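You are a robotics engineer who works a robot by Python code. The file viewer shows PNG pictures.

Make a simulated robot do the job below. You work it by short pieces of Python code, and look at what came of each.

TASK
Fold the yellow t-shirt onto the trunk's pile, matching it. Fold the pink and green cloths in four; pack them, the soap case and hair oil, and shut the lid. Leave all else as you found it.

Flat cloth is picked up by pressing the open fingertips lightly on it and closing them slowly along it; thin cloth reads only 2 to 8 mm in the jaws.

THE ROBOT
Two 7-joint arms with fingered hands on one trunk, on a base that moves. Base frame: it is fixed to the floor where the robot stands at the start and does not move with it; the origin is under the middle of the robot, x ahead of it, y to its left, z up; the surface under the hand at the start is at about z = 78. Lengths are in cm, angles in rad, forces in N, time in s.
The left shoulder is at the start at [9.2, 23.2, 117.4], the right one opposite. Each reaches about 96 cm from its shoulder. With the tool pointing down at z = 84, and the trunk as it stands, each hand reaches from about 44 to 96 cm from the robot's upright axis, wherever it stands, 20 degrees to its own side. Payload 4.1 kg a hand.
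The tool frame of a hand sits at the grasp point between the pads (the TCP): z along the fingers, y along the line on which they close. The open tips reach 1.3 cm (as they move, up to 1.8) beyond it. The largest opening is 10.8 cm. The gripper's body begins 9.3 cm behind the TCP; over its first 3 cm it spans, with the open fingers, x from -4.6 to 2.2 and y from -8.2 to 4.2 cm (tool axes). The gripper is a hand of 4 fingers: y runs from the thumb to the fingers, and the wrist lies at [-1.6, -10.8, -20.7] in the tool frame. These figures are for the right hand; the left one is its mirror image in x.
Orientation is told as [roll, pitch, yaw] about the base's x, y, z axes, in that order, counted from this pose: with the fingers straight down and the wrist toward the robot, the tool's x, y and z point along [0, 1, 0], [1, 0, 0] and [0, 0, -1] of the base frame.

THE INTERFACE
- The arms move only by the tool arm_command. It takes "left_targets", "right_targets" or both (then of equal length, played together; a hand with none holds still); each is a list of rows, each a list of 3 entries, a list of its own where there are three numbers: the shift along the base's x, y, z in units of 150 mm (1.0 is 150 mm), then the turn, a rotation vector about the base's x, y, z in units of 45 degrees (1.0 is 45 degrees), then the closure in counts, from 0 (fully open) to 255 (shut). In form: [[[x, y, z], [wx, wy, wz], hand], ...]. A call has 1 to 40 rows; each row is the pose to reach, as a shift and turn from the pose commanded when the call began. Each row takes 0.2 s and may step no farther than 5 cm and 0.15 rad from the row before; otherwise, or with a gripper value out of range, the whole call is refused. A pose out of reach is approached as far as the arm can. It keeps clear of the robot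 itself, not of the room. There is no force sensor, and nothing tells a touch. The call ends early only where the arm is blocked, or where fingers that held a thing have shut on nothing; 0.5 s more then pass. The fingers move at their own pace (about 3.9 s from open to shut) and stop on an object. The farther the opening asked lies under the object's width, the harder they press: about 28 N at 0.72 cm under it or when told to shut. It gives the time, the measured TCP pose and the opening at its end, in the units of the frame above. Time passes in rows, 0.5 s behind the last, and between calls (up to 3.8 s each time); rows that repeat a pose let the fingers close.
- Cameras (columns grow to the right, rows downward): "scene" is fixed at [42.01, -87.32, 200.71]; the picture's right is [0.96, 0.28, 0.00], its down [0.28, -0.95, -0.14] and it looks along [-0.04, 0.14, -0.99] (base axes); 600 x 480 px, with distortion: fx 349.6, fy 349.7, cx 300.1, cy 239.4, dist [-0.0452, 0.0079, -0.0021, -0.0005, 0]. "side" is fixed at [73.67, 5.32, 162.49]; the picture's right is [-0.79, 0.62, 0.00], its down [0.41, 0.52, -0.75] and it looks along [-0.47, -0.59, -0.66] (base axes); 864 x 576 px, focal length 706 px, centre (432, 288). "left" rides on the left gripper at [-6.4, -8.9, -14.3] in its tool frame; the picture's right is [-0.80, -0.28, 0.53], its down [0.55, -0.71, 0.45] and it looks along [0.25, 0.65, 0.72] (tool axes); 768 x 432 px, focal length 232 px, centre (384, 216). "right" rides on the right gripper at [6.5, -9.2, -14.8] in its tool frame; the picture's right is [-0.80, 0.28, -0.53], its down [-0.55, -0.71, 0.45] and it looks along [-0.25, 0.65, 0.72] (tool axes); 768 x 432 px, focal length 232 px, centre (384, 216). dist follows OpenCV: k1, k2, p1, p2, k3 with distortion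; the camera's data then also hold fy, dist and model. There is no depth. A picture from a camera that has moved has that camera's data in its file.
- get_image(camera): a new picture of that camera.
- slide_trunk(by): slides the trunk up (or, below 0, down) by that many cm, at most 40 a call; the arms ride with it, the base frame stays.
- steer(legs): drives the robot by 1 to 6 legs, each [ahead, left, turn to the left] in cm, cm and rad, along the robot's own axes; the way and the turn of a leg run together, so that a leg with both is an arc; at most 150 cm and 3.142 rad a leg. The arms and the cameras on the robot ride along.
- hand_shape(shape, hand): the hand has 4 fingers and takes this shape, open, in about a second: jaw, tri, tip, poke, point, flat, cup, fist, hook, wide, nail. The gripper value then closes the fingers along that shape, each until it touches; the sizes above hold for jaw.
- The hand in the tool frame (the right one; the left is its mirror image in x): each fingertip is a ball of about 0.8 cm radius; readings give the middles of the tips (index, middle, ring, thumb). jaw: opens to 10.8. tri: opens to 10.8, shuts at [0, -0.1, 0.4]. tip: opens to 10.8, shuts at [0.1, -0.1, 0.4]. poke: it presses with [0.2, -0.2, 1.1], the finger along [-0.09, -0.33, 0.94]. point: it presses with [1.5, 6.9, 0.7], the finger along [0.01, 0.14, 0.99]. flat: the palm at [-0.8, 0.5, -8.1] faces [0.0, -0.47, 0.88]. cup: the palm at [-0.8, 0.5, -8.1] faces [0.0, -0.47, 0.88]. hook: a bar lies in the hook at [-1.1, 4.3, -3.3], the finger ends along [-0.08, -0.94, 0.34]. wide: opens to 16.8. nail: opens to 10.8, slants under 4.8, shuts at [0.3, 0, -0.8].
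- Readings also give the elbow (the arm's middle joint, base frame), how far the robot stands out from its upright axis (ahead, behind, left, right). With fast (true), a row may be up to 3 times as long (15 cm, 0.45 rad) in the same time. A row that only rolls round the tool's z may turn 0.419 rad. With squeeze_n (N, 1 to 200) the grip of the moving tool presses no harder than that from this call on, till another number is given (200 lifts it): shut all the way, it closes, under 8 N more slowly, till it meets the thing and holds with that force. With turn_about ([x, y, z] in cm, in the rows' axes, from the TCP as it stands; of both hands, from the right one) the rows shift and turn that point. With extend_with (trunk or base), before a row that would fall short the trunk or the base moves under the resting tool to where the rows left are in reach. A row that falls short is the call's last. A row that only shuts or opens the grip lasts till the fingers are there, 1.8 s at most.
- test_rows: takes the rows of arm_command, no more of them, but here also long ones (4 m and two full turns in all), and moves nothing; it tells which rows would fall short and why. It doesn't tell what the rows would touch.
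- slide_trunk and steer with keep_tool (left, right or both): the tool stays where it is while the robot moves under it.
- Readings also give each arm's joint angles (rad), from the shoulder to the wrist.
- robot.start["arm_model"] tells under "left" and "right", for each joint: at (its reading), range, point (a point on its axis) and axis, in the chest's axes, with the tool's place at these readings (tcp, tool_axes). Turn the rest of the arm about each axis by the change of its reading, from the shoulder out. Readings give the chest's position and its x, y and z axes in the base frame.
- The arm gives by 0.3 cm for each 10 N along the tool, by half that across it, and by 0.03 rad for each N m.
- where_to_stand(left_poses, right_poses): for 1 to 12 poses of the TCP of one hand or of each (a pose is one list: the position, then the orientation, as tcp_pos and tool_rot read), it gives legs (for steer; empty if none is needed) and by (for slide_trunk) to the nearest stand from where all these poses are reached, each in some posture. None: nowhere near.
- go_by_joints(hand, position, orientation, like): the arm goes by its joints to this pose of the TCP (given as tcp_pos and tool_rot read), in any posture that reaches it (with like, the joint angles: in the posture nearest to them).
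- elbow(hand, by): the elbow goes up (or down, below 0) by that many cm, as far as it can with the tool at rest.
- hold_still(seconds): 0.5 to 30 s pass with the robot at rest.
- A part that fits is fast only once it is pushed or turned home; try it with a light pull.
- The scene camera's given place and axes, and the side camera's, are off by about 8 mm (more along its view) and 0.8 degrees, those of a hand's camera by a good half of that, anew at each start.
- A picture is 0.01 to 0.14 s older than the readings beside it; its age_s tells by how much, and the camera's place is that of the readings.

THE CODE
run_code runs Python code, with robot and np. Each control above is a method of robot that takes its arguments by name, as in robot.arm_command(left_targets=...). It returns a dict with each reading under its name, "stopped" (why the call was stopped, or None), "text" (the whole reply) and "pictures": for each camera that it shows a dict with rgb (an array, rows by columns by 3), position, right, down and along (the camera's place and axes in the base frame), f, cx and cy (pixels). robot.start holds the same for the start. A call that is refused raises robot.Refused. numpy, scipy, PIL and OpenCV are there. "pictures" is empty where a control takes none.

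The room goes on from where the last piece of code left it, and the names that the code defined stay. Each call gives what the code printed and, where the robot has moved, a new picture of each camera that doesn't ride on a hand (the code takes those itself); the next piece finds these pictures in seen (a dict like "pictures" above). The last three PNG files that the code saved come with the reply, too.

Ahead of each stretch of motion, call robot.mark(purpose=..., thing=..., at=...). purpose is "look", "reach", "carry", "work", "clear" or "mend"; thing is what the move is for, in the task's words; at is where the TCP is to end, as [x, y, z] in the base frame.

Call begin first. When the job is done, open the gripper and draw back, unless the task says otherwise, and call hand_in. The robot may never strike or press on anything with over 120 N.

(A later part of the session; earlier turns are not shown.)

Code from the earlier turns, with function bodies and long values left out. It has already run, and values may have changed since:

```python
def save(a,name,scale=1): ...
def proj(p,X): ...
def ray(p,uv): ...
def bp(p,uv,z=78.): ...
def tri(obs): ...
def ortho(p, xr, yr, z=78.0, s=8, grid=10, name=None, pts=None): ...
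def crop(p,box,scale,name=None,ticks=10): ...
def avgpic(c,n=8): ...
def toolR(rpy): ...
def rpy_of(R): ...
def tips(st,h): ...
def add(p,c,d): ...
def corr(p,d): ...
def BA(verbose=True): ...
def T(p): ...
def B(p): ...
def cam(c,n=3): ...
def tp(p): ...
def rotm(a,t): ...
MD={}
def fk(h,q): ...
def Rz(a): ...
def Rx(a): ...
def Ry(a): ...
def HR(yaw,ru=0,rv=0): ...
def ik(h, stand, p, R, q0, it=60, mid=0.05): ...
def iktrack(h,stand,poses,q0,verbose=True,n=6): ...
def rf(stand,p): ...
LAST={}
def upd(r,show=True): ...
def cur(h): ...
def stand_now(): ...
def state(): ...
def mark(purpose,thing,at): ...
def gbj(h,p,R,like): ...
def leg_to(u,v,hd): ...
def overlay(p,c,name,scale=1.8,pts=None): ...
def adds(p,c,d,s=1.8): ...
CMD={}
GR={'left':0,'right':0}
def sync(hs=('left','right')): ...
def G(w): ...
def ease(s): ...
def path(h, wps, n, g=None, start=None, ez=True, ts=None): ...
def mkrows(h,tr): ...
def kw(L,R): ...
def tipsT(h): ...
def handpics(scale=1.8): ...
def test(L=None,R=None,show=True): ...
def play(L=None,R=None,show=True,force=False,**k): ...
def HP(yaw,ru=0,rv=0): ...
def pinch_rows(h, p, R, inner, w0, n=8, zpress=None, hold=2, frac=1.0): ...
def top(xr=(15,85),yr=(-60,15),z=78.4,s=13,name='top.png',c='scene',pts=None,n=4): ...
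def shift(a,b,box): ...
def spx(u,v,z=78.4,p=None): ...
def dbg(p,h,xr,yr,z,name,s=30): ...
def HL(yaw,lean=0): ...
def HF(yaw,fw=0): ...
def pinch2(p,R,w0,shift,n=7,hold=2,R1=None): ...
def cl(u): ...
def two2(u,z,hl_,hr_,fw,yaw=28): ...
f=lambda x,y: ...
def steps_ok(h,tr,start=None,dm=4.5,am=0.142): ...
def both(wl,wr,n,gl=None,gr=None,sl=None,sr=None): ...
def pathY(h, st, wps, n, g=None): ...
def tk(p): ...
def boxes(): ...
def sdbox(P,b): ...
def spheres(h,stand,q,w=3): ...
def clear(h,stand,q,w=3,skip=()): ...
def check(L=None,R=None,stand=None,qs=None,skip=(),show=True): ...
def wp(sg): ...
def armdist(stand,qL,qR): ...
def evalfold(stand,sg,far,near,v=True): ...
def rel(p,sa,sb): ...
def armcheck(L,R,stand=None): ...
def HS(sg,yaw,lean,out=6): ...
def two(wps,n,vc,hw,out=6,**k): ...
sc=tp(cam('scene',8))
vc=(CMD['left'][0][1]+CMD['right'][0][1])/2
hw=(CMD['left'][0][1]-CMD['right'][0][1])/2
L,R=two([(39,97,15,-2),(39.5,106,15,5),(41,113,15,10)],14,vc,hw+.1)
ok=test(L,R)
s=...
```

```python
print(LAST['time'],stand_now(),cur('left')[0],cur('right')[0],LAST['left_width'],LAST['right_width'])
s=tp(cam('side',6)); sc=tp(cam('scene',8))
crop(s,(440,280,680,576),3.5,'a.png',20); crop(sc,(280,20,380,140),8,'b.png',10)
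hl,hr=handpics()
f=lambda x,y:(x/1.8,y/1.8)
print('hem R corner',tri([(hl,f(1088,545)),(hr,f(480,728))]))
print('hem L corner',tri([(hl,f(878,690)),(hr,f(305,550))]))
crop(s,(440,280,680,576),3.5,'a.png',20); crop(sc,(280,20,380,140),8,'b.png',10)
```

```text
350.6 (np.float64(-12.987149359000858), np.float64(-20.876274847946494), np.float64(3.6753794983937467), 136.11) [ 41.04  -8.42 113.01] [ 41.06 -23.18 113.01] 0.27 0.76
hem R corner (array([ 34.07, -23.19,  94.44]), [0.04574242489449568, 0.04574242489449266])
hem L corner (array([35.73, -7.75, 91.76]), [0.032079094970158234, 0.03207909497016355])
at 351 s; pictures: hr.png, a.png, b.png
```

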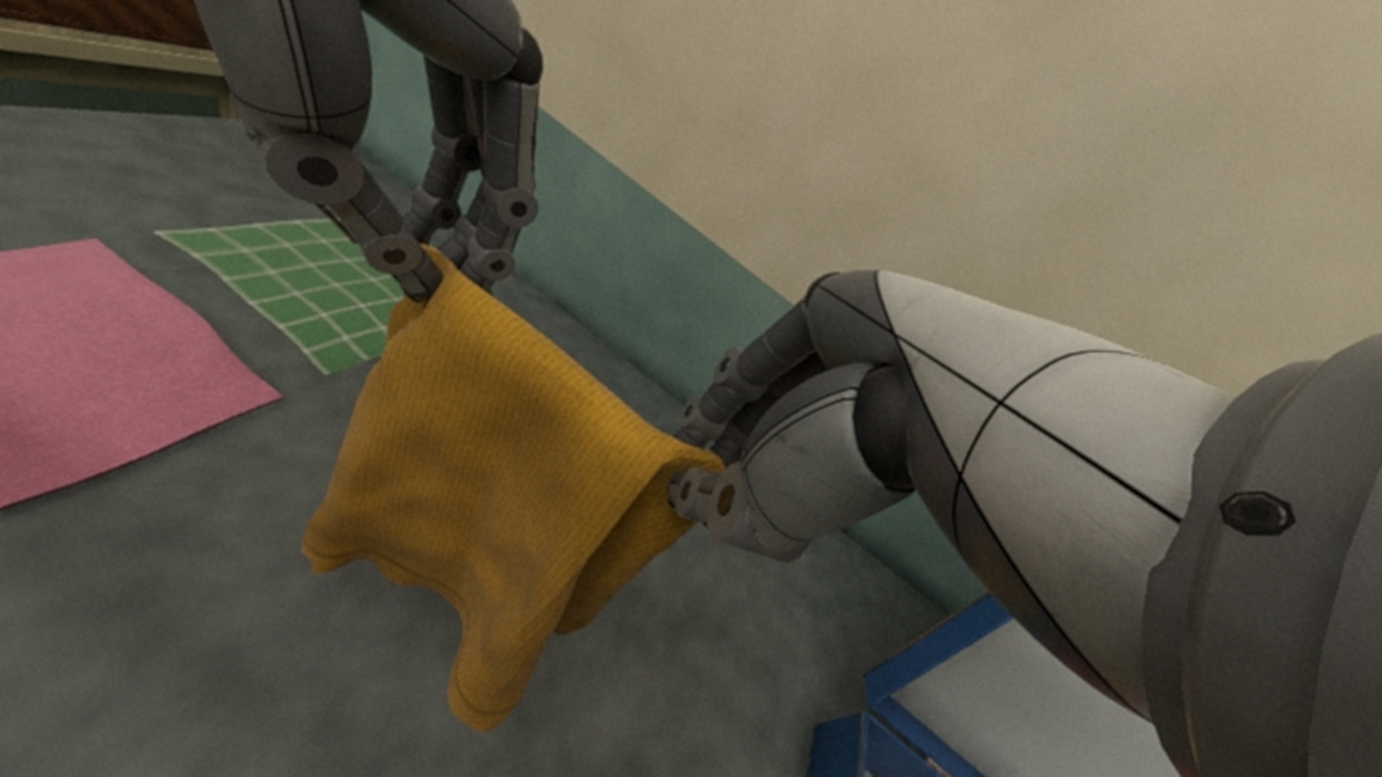

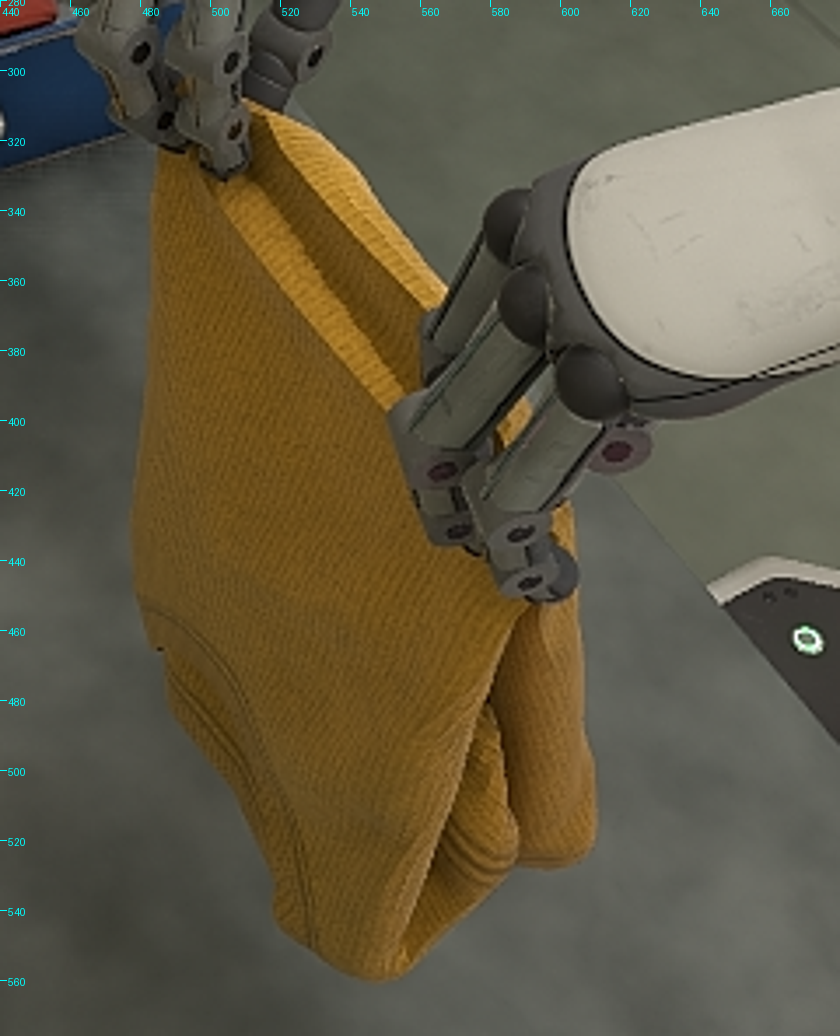

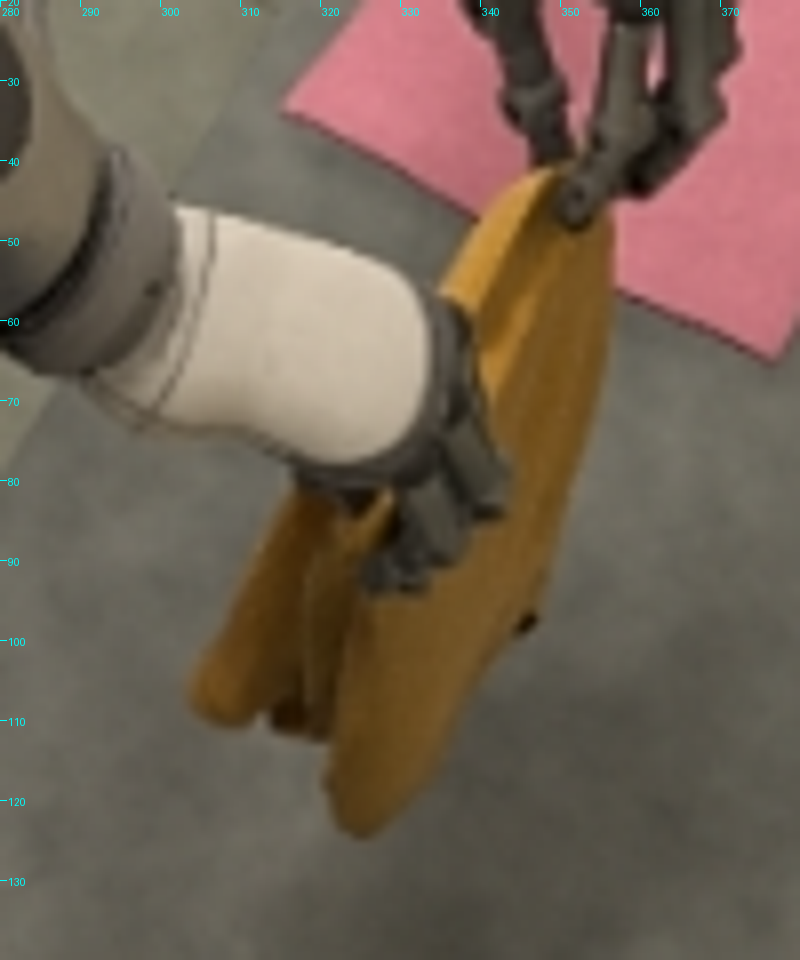

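```python
mark('carry','yellow t-shirt',(41,-70.1,113))
st=stand_now()
upd(robot.steer(legs=[leg_to(st[0],st[1]-54.3,st[2])])); sync()
print(cur('left')[0],cur('right')[0])
hl,hr=handpics()
s=tp(cam('side',6)); sc=tp(cam('scene',8))
crop(s,(200,0,620,400),2.6,'a.png',20)
```

```text
t 355.3 stopped None stand [-12.73 -75.48   3.39 136.11]
  left [ 40.91 -62.76 112.98] rpy [ -6.  -11.5 -13.9] w 0.27 q [ 0.68  0.79 -0.86  2.44  0.4  -1.48  1.13] elb [ 16. -27. 116.]
  right [ 40.9  -77.51 113.01] rpy [  5.8 -11.5  13.8] w 0.48 q [ 0.93  0.8  -1.18  2.44  0.32 -1.58  1.51] elb [  27. -118.  122.]
[ 40.91 -62.76 112.98] [ 40.9  -77.51 113.01]
at 356 s; pictures: scene, side, hl.png, hr.png, a.png
```

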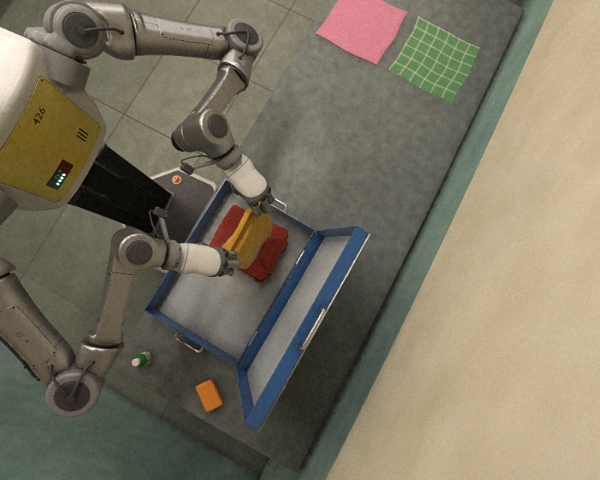

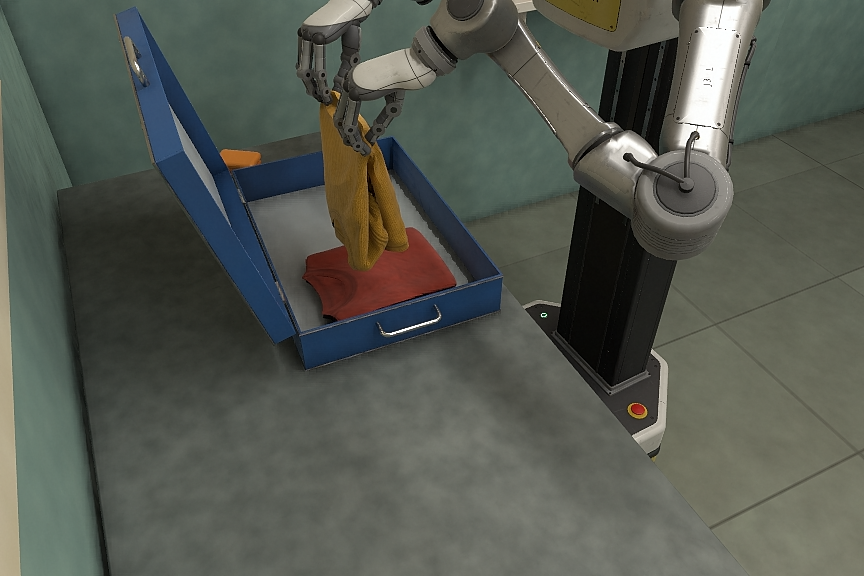

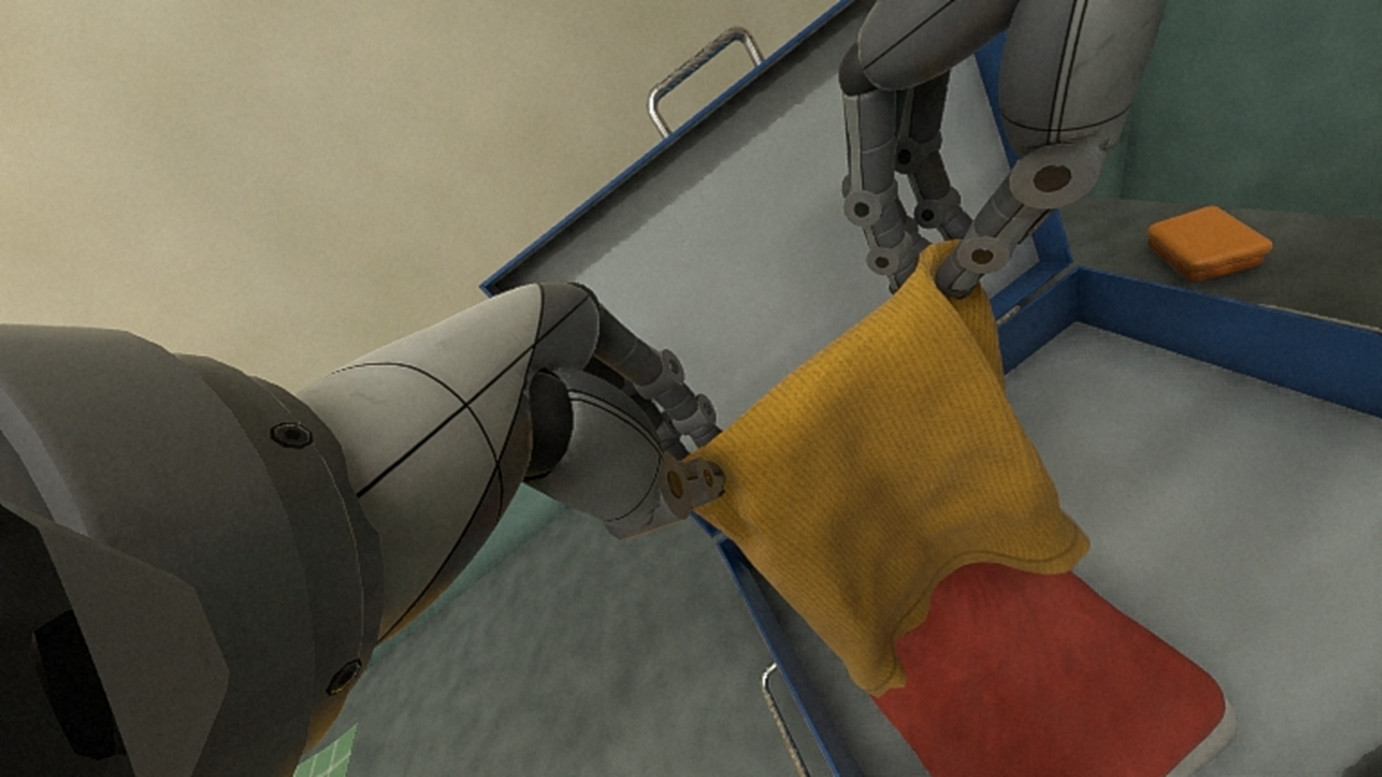

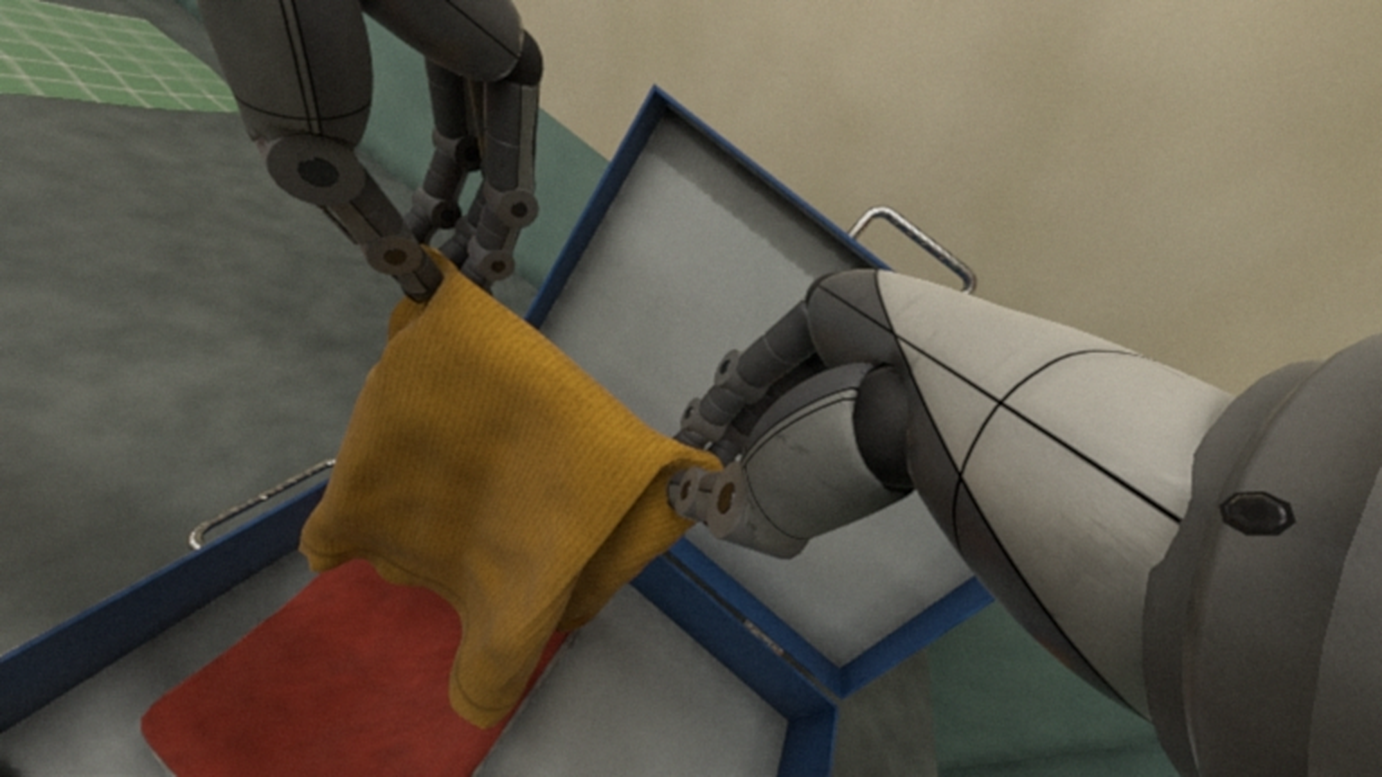

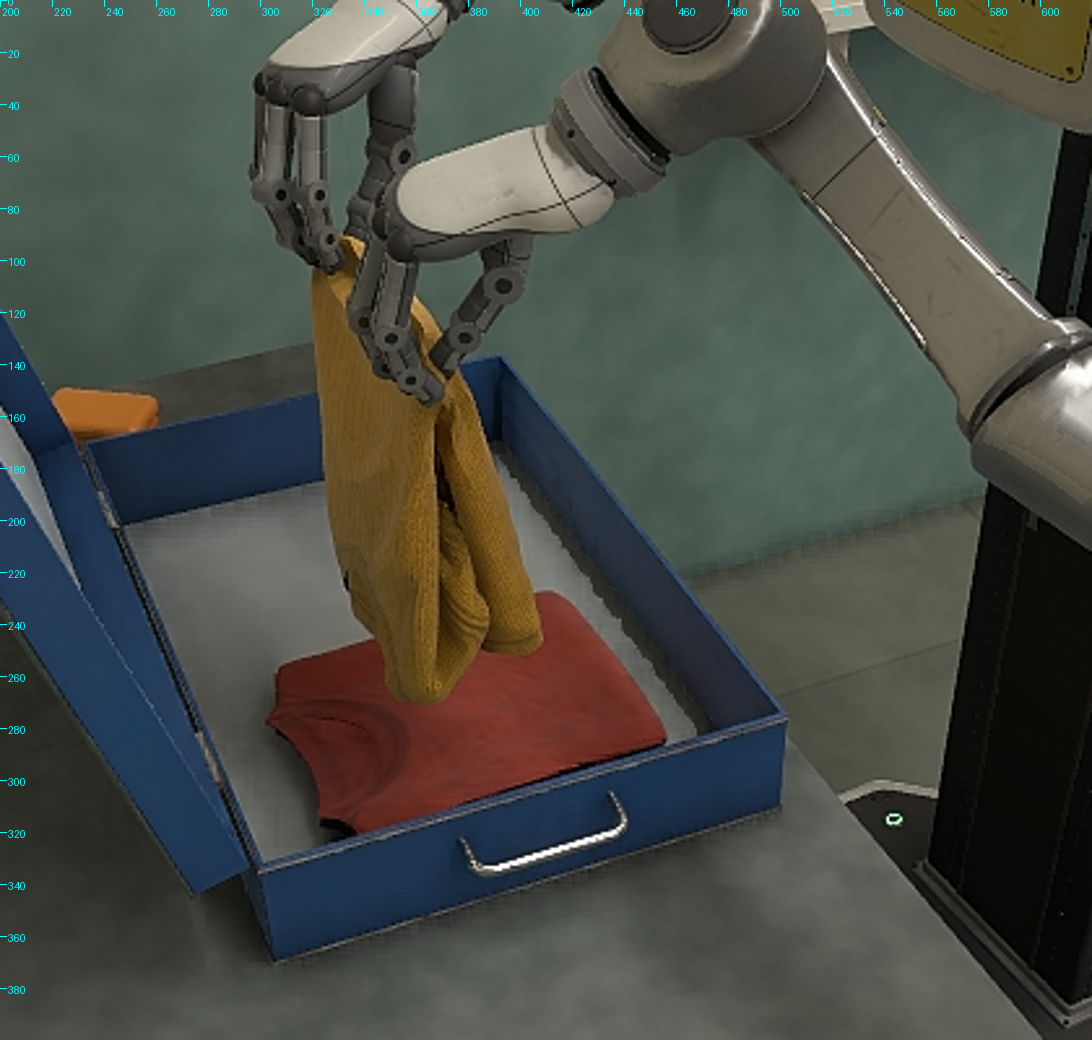

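```python
print('red NL',bp(hr,f(142,722),80.8),'red left edge',bp(hr,f(300,590),80.8),'NR',bp(hl,f(1225,700),80.8),'right edge',bp(hl,f(1080,577),80.8),bp(hr,f(500,735),80.8))
print('back wall floor corner R',bp(hl,f(1080,322),78.5),bp(hr,f(787,720),78.5),tri([(hl,f(1080,322)),(hr,f(787,720))]))
mark('carry','yellow t-shirt',(28.8,-70.1,85))
vc=-70.1; hw=7.38
L,R=two([(48,111,15,10),(52.3,106.5,15,8),(52.8,103,15,8)],10,vc,hw)
ok=test(L,R); check(L,R); armcheck(L,R)
if ok:
    play(L,R)
    hl,hr=handpics()
    s=tp(cam('side',6)); crop(s,(160,40,520,400),3,'a.png',20)
```

```text
red NL [ 26.73 -61.14  80.8 ] red left edge [ 35.88 -60.36  80.8 ] NR [ 26.54 -79.26  80.8 ] right edge [ 35.55 -80.24  80.8 ] [ 36.81 -80.08  80.8 ]
back wall floor corner R [  53.54 -107.01   78.5 ] [  54.08 -107.11   78.5 ] (array([  53.57, -106.72,   78.95]), [0.2345673711670922, 0.23456737116708612])
TEST: every row is in reach
 check left (5.1, 'finger', 'lid', 9) min|q6| 1.13 end q [ 0.69  0.68 -0.91  1.94  0.41 -1.13  0.96] elb [ 18. -31. 115.] err 0.0
 check right (4.4, 'finger', 'lid', 9) min|q6| 1.17 end q [ 0.88  0.72 -1.21  1.95  0.31 -1.17  1.37] elb [  27. -116.  120.] err 0.0
 arms (6.0, 'cam', 'cam', 6)
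t 358.4 stopped None stand [-12.72 -75.47   3.39 136.1 ]
  left [ 52.81 -62.78 102.97] rpy [ -5.9  -9.5 -14.1] w 0.25 q [ 0.7   0.67 -0.91  1.94  0.4  -1.13  0.96] elb [ 18. -31. 114.]
  right [ 52.79 -77.47 103.  ] rpy [ 5.8 -9.6 14. ] w 0.46 q [ 0.88  0.73 -1.2   1.97  0.31 -1.18  1.37] elb [  27. -116.  120.]
   left meas-cmd [ 0.01 -0.06 -0.03] tips [[-1.06, 1.15, 0.48], [1.06, 1.15, 0.47], [2.84, 0.27, -0.1], [-0.23, -0.58, 0.15]]
   right meas-cmd [-0.01  0.01 -0.  ] tips [[0.79, 1.23, 0.48], [-0.9, 1.22, 0.53], [-2.66, 0.51, 0.09], [0.16, -0.64, 0.21]]
at 359 s; pictures: scene, side, hl.png, hr.png, a.png
```

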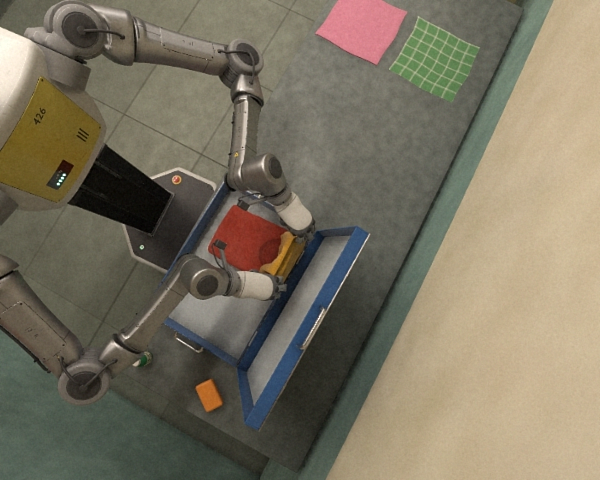

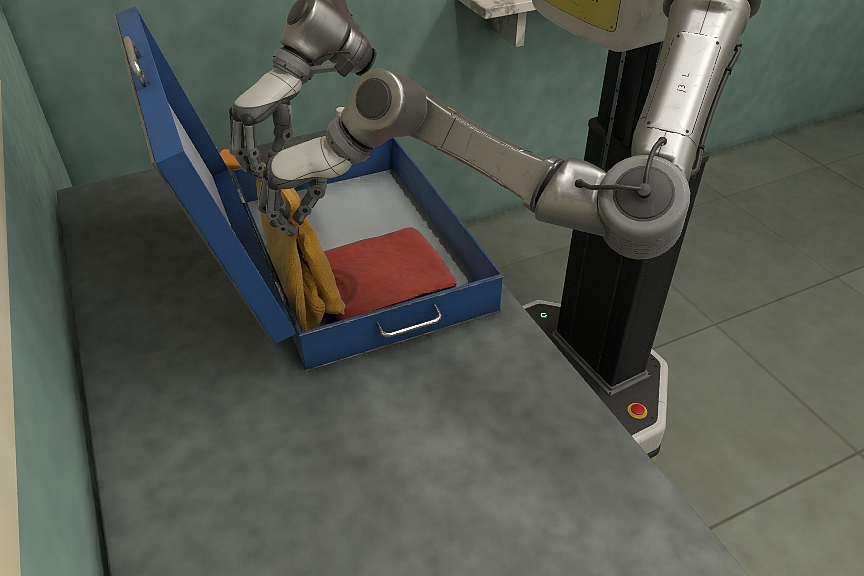

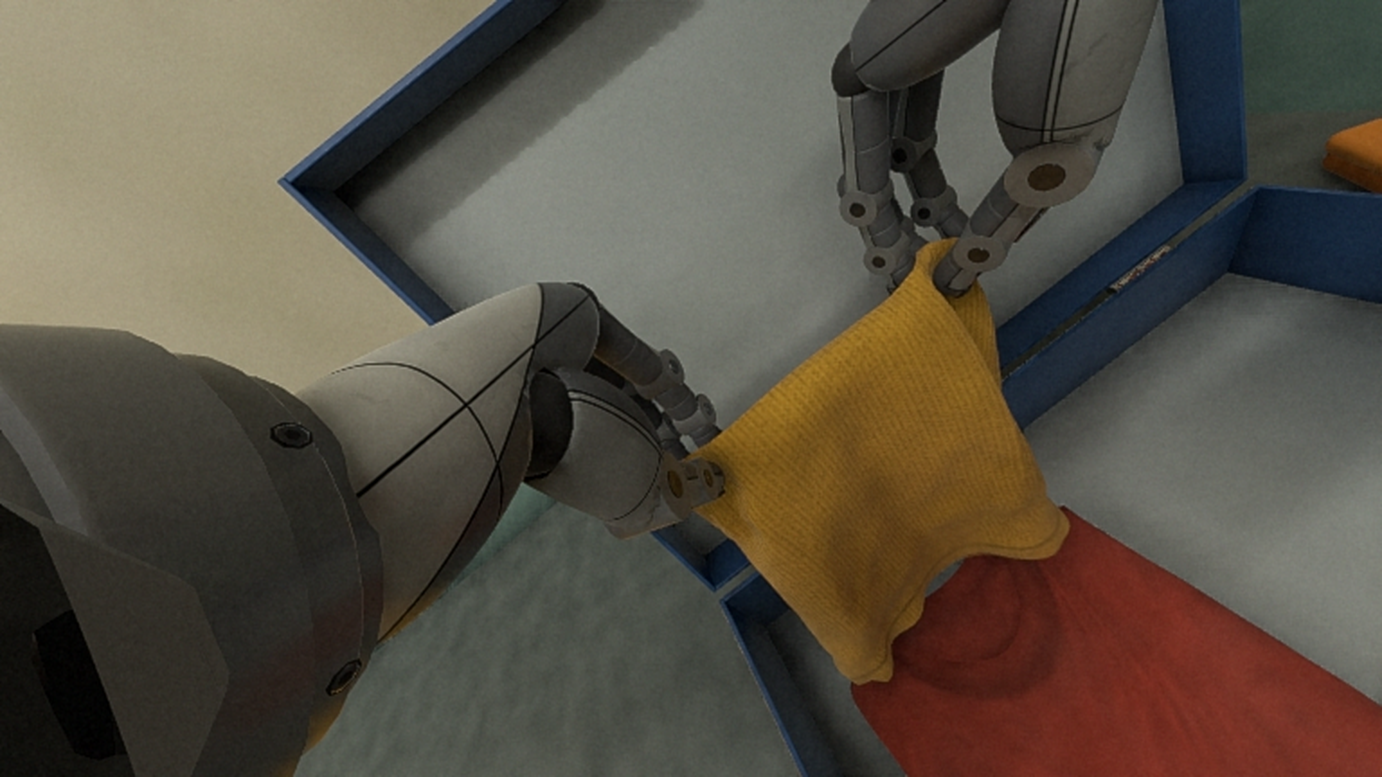

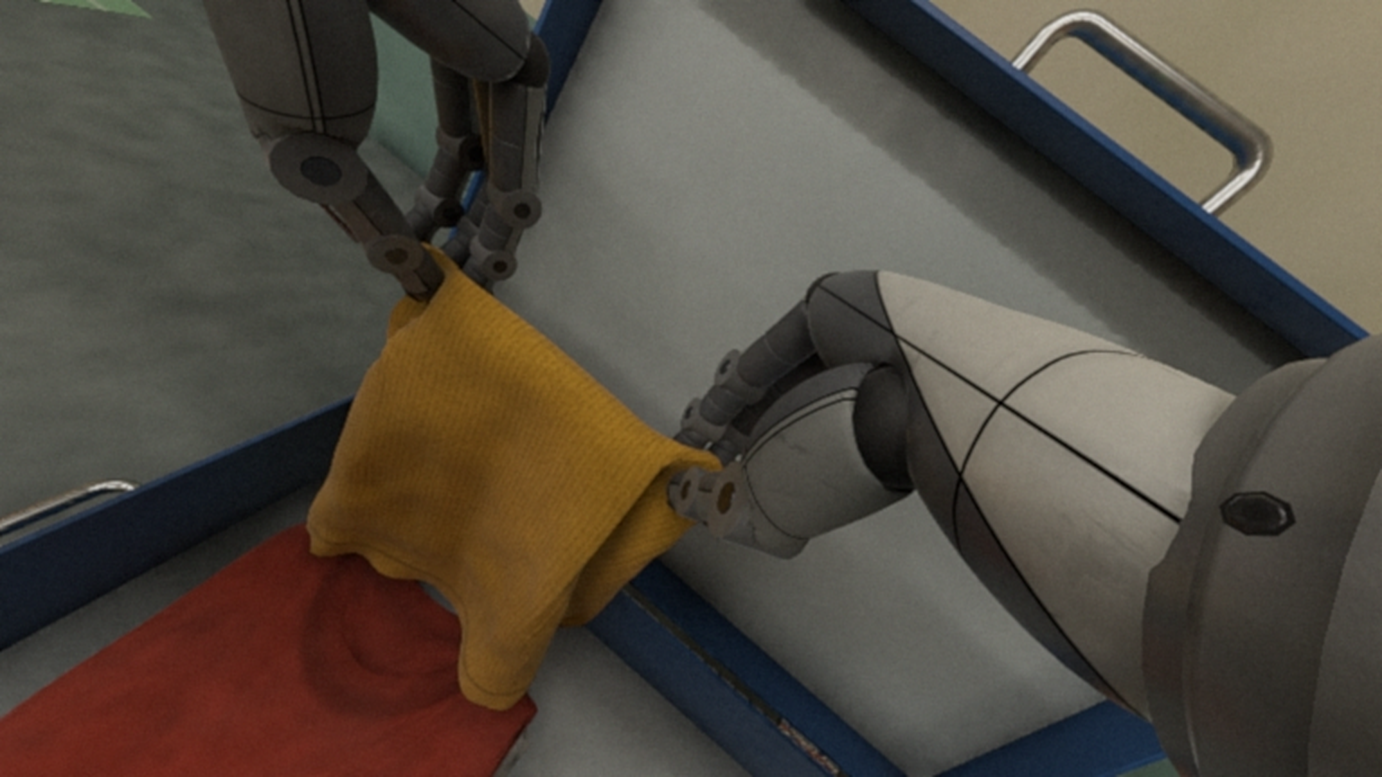

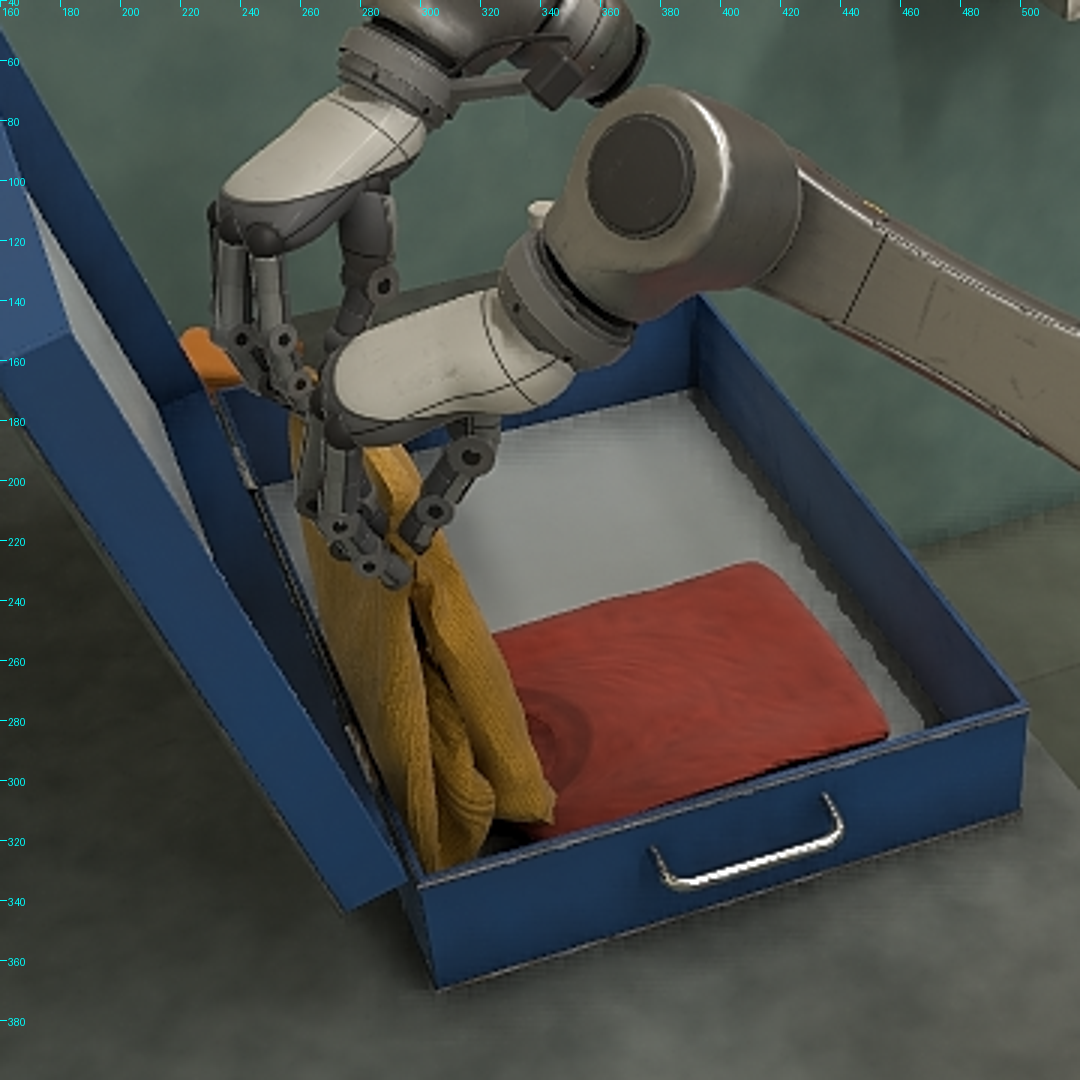

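```python
L,R=two([(50.8,101.7,15,9),(46,100.4,15,11),(40,97.6,15,14),(34,92.6,15,17),(30.3,87.5,15,18)],18,vc,hw)
ok=test(L,R); check(L,R); armcheck(L,R)
if ok:
    play(L,R)
    hl,hr=handpics()
    s=tp(cam('side',6)); crop(s,(240,120,520,380),4,'a.png',20)
    sc=tp(cam('scene',8))
```

```text
TEST: every row is in reach
 check left (4.5, 'finger', 'tleft', 17) min|q6| 0.80 end q [-0.03  0.66 -1.    2.07 -0.5  -0.8   1.17] elb [ -8. -30. 104.] err 0.0
 check right (4.8, 'finger', 'lid', 0) min|q6| 1.17 end q [ 0.34  0.64 -1.48  2.03 -0.62 -1.22  1.66] elb [  10. -118.  106.] err 0.0
 arms (6.0, 'cam', 'cam', 0)
t 363.3 stopped None stand [-12.73 -75.47   3.39 136.11]
  left [ 30.22 -62.75  87.49] rpy [ -6.2 -19.5 -13. ] w 0.25 q [-0.02  0.64 -1.    2.07 -0.5  -0.81  1.17] elb [ -8. -30. 104.]
  right [ 30.26 -77.44  87.52] rpy [  6.  -19.7  13.2] w 0.42 q [ 0.34  0.65 -1.47  2.03 -0.62 -1.22  1.66] elb [  10. -118.  106.]
   left meas-cmd [-0.08 -0.03 -0.01] tips [[-1.06, 1.15, 0.48], [1.06, 1.15, 0.47], [2.84, 0.27, -0.1], [-0.23, -0.58, 0.15]]
   right meas-cmd [-0.04  0.04  0.02] tips [[0.79, 1.23, 0.48], [-0.9, 1.22, 0.53], [-2.69, 0.38, 0.12], [0.16, -0.64, 0.21]]
at 367 s; pictures: scene, side, hl.png, hr.png, a.png
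```

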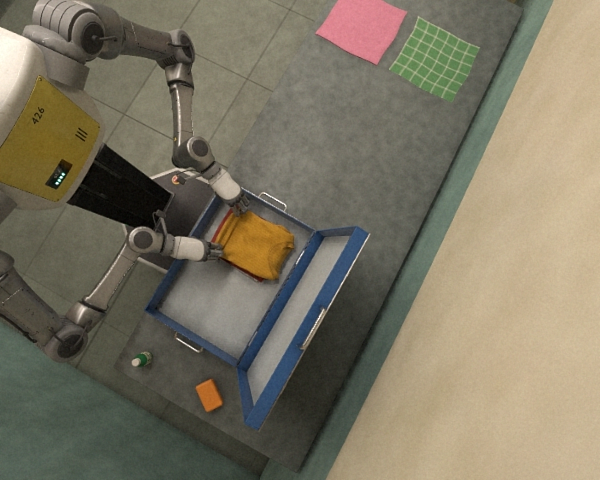

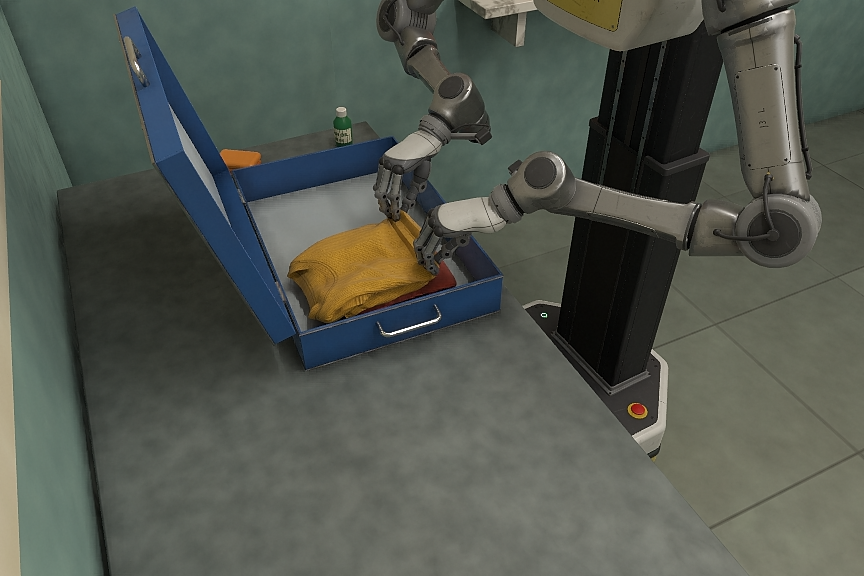

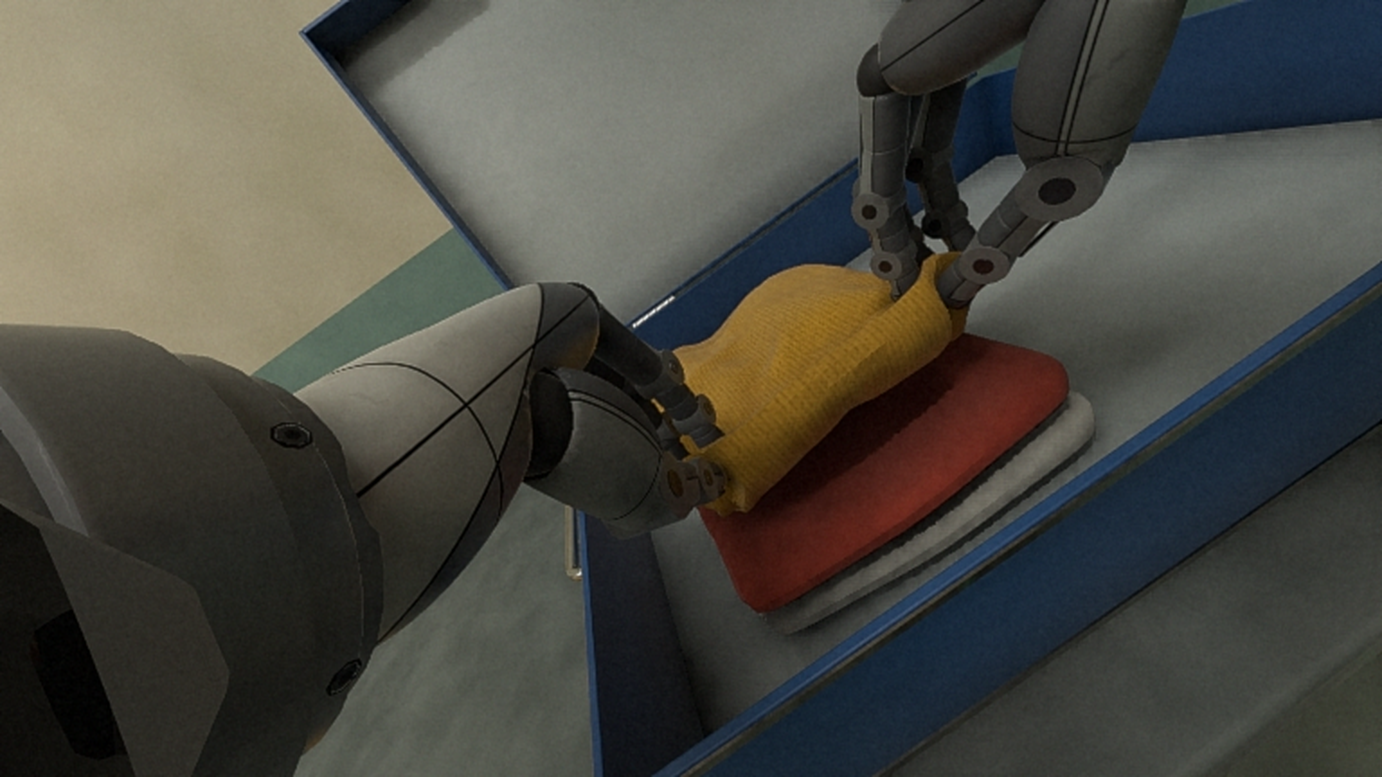

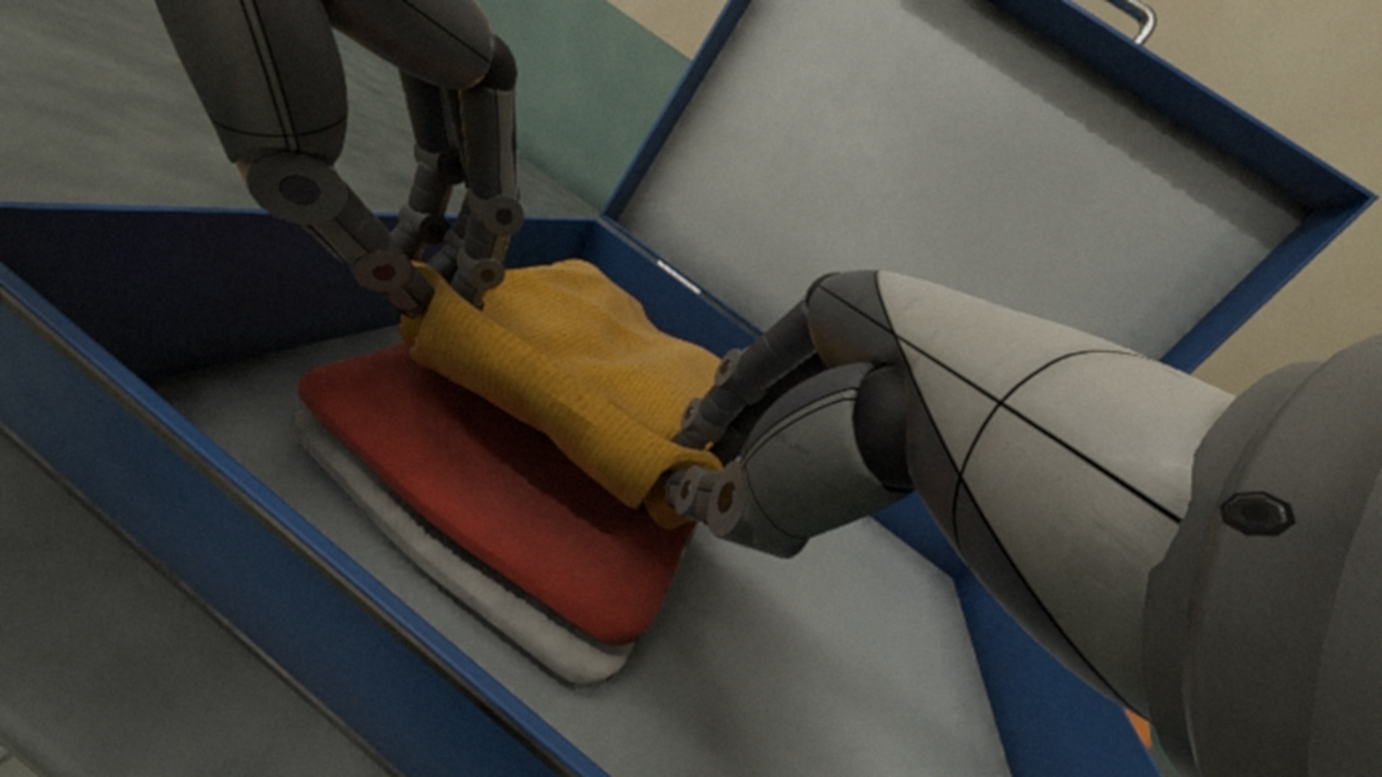

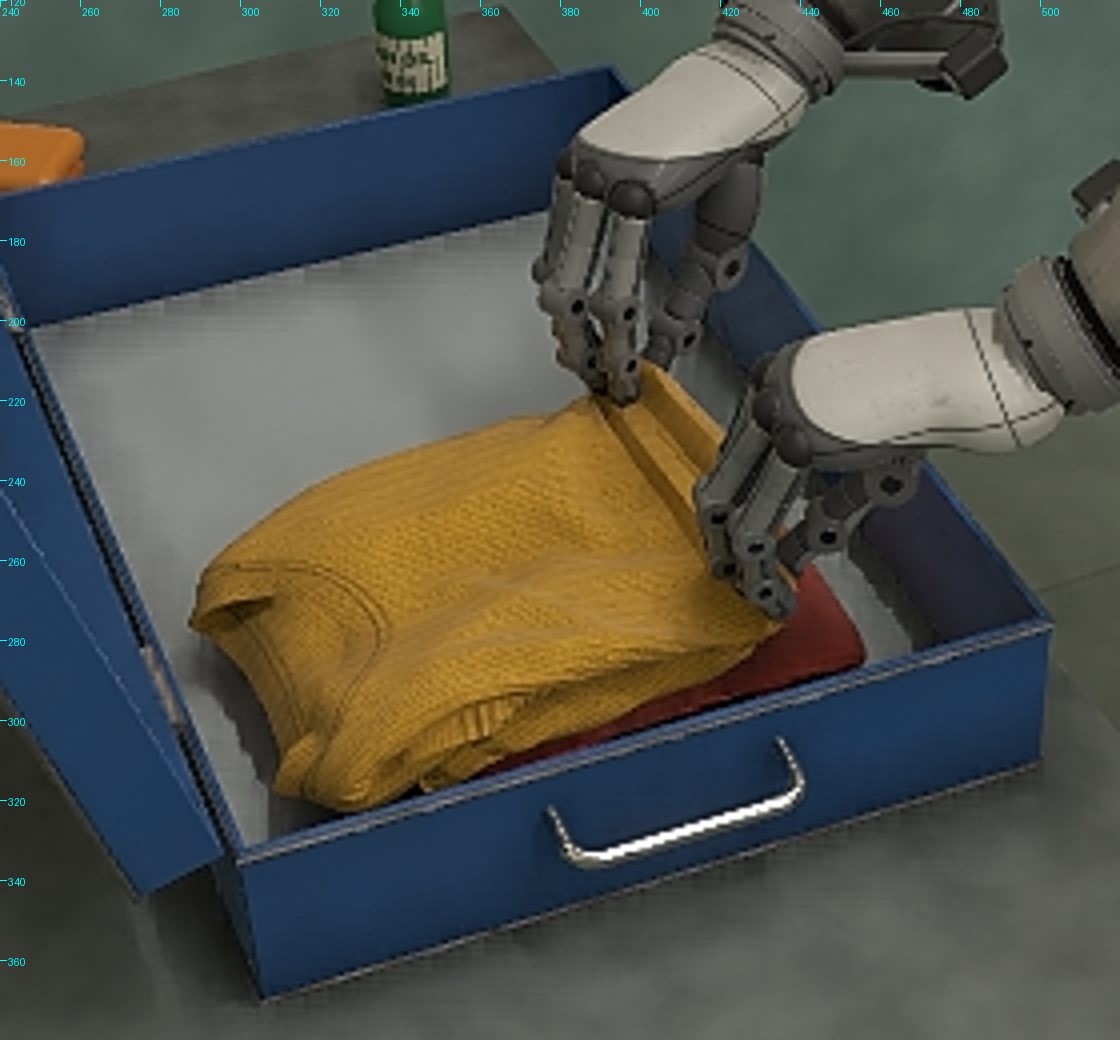

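```python
redp=[(25.9,-60.2,0),(25.9,-80,0),(48,-60.2,0),(48,-80,0),(50.4,-65,0),(50.4,-75,0)]
ortho(sc,(18,60),(-90,-52),z=82.5,s=24,grid=2,name='a.png',pts=redp)
ortho(s,(18,60),(-90,-52),z=82.5,s=24,grid=2,name='b.png',pts=redp)
crop(sc,(200,185,310,295),9,'c.png',10)
```

```text
at 367 s; pictures: a.png, b.png, c.png
```

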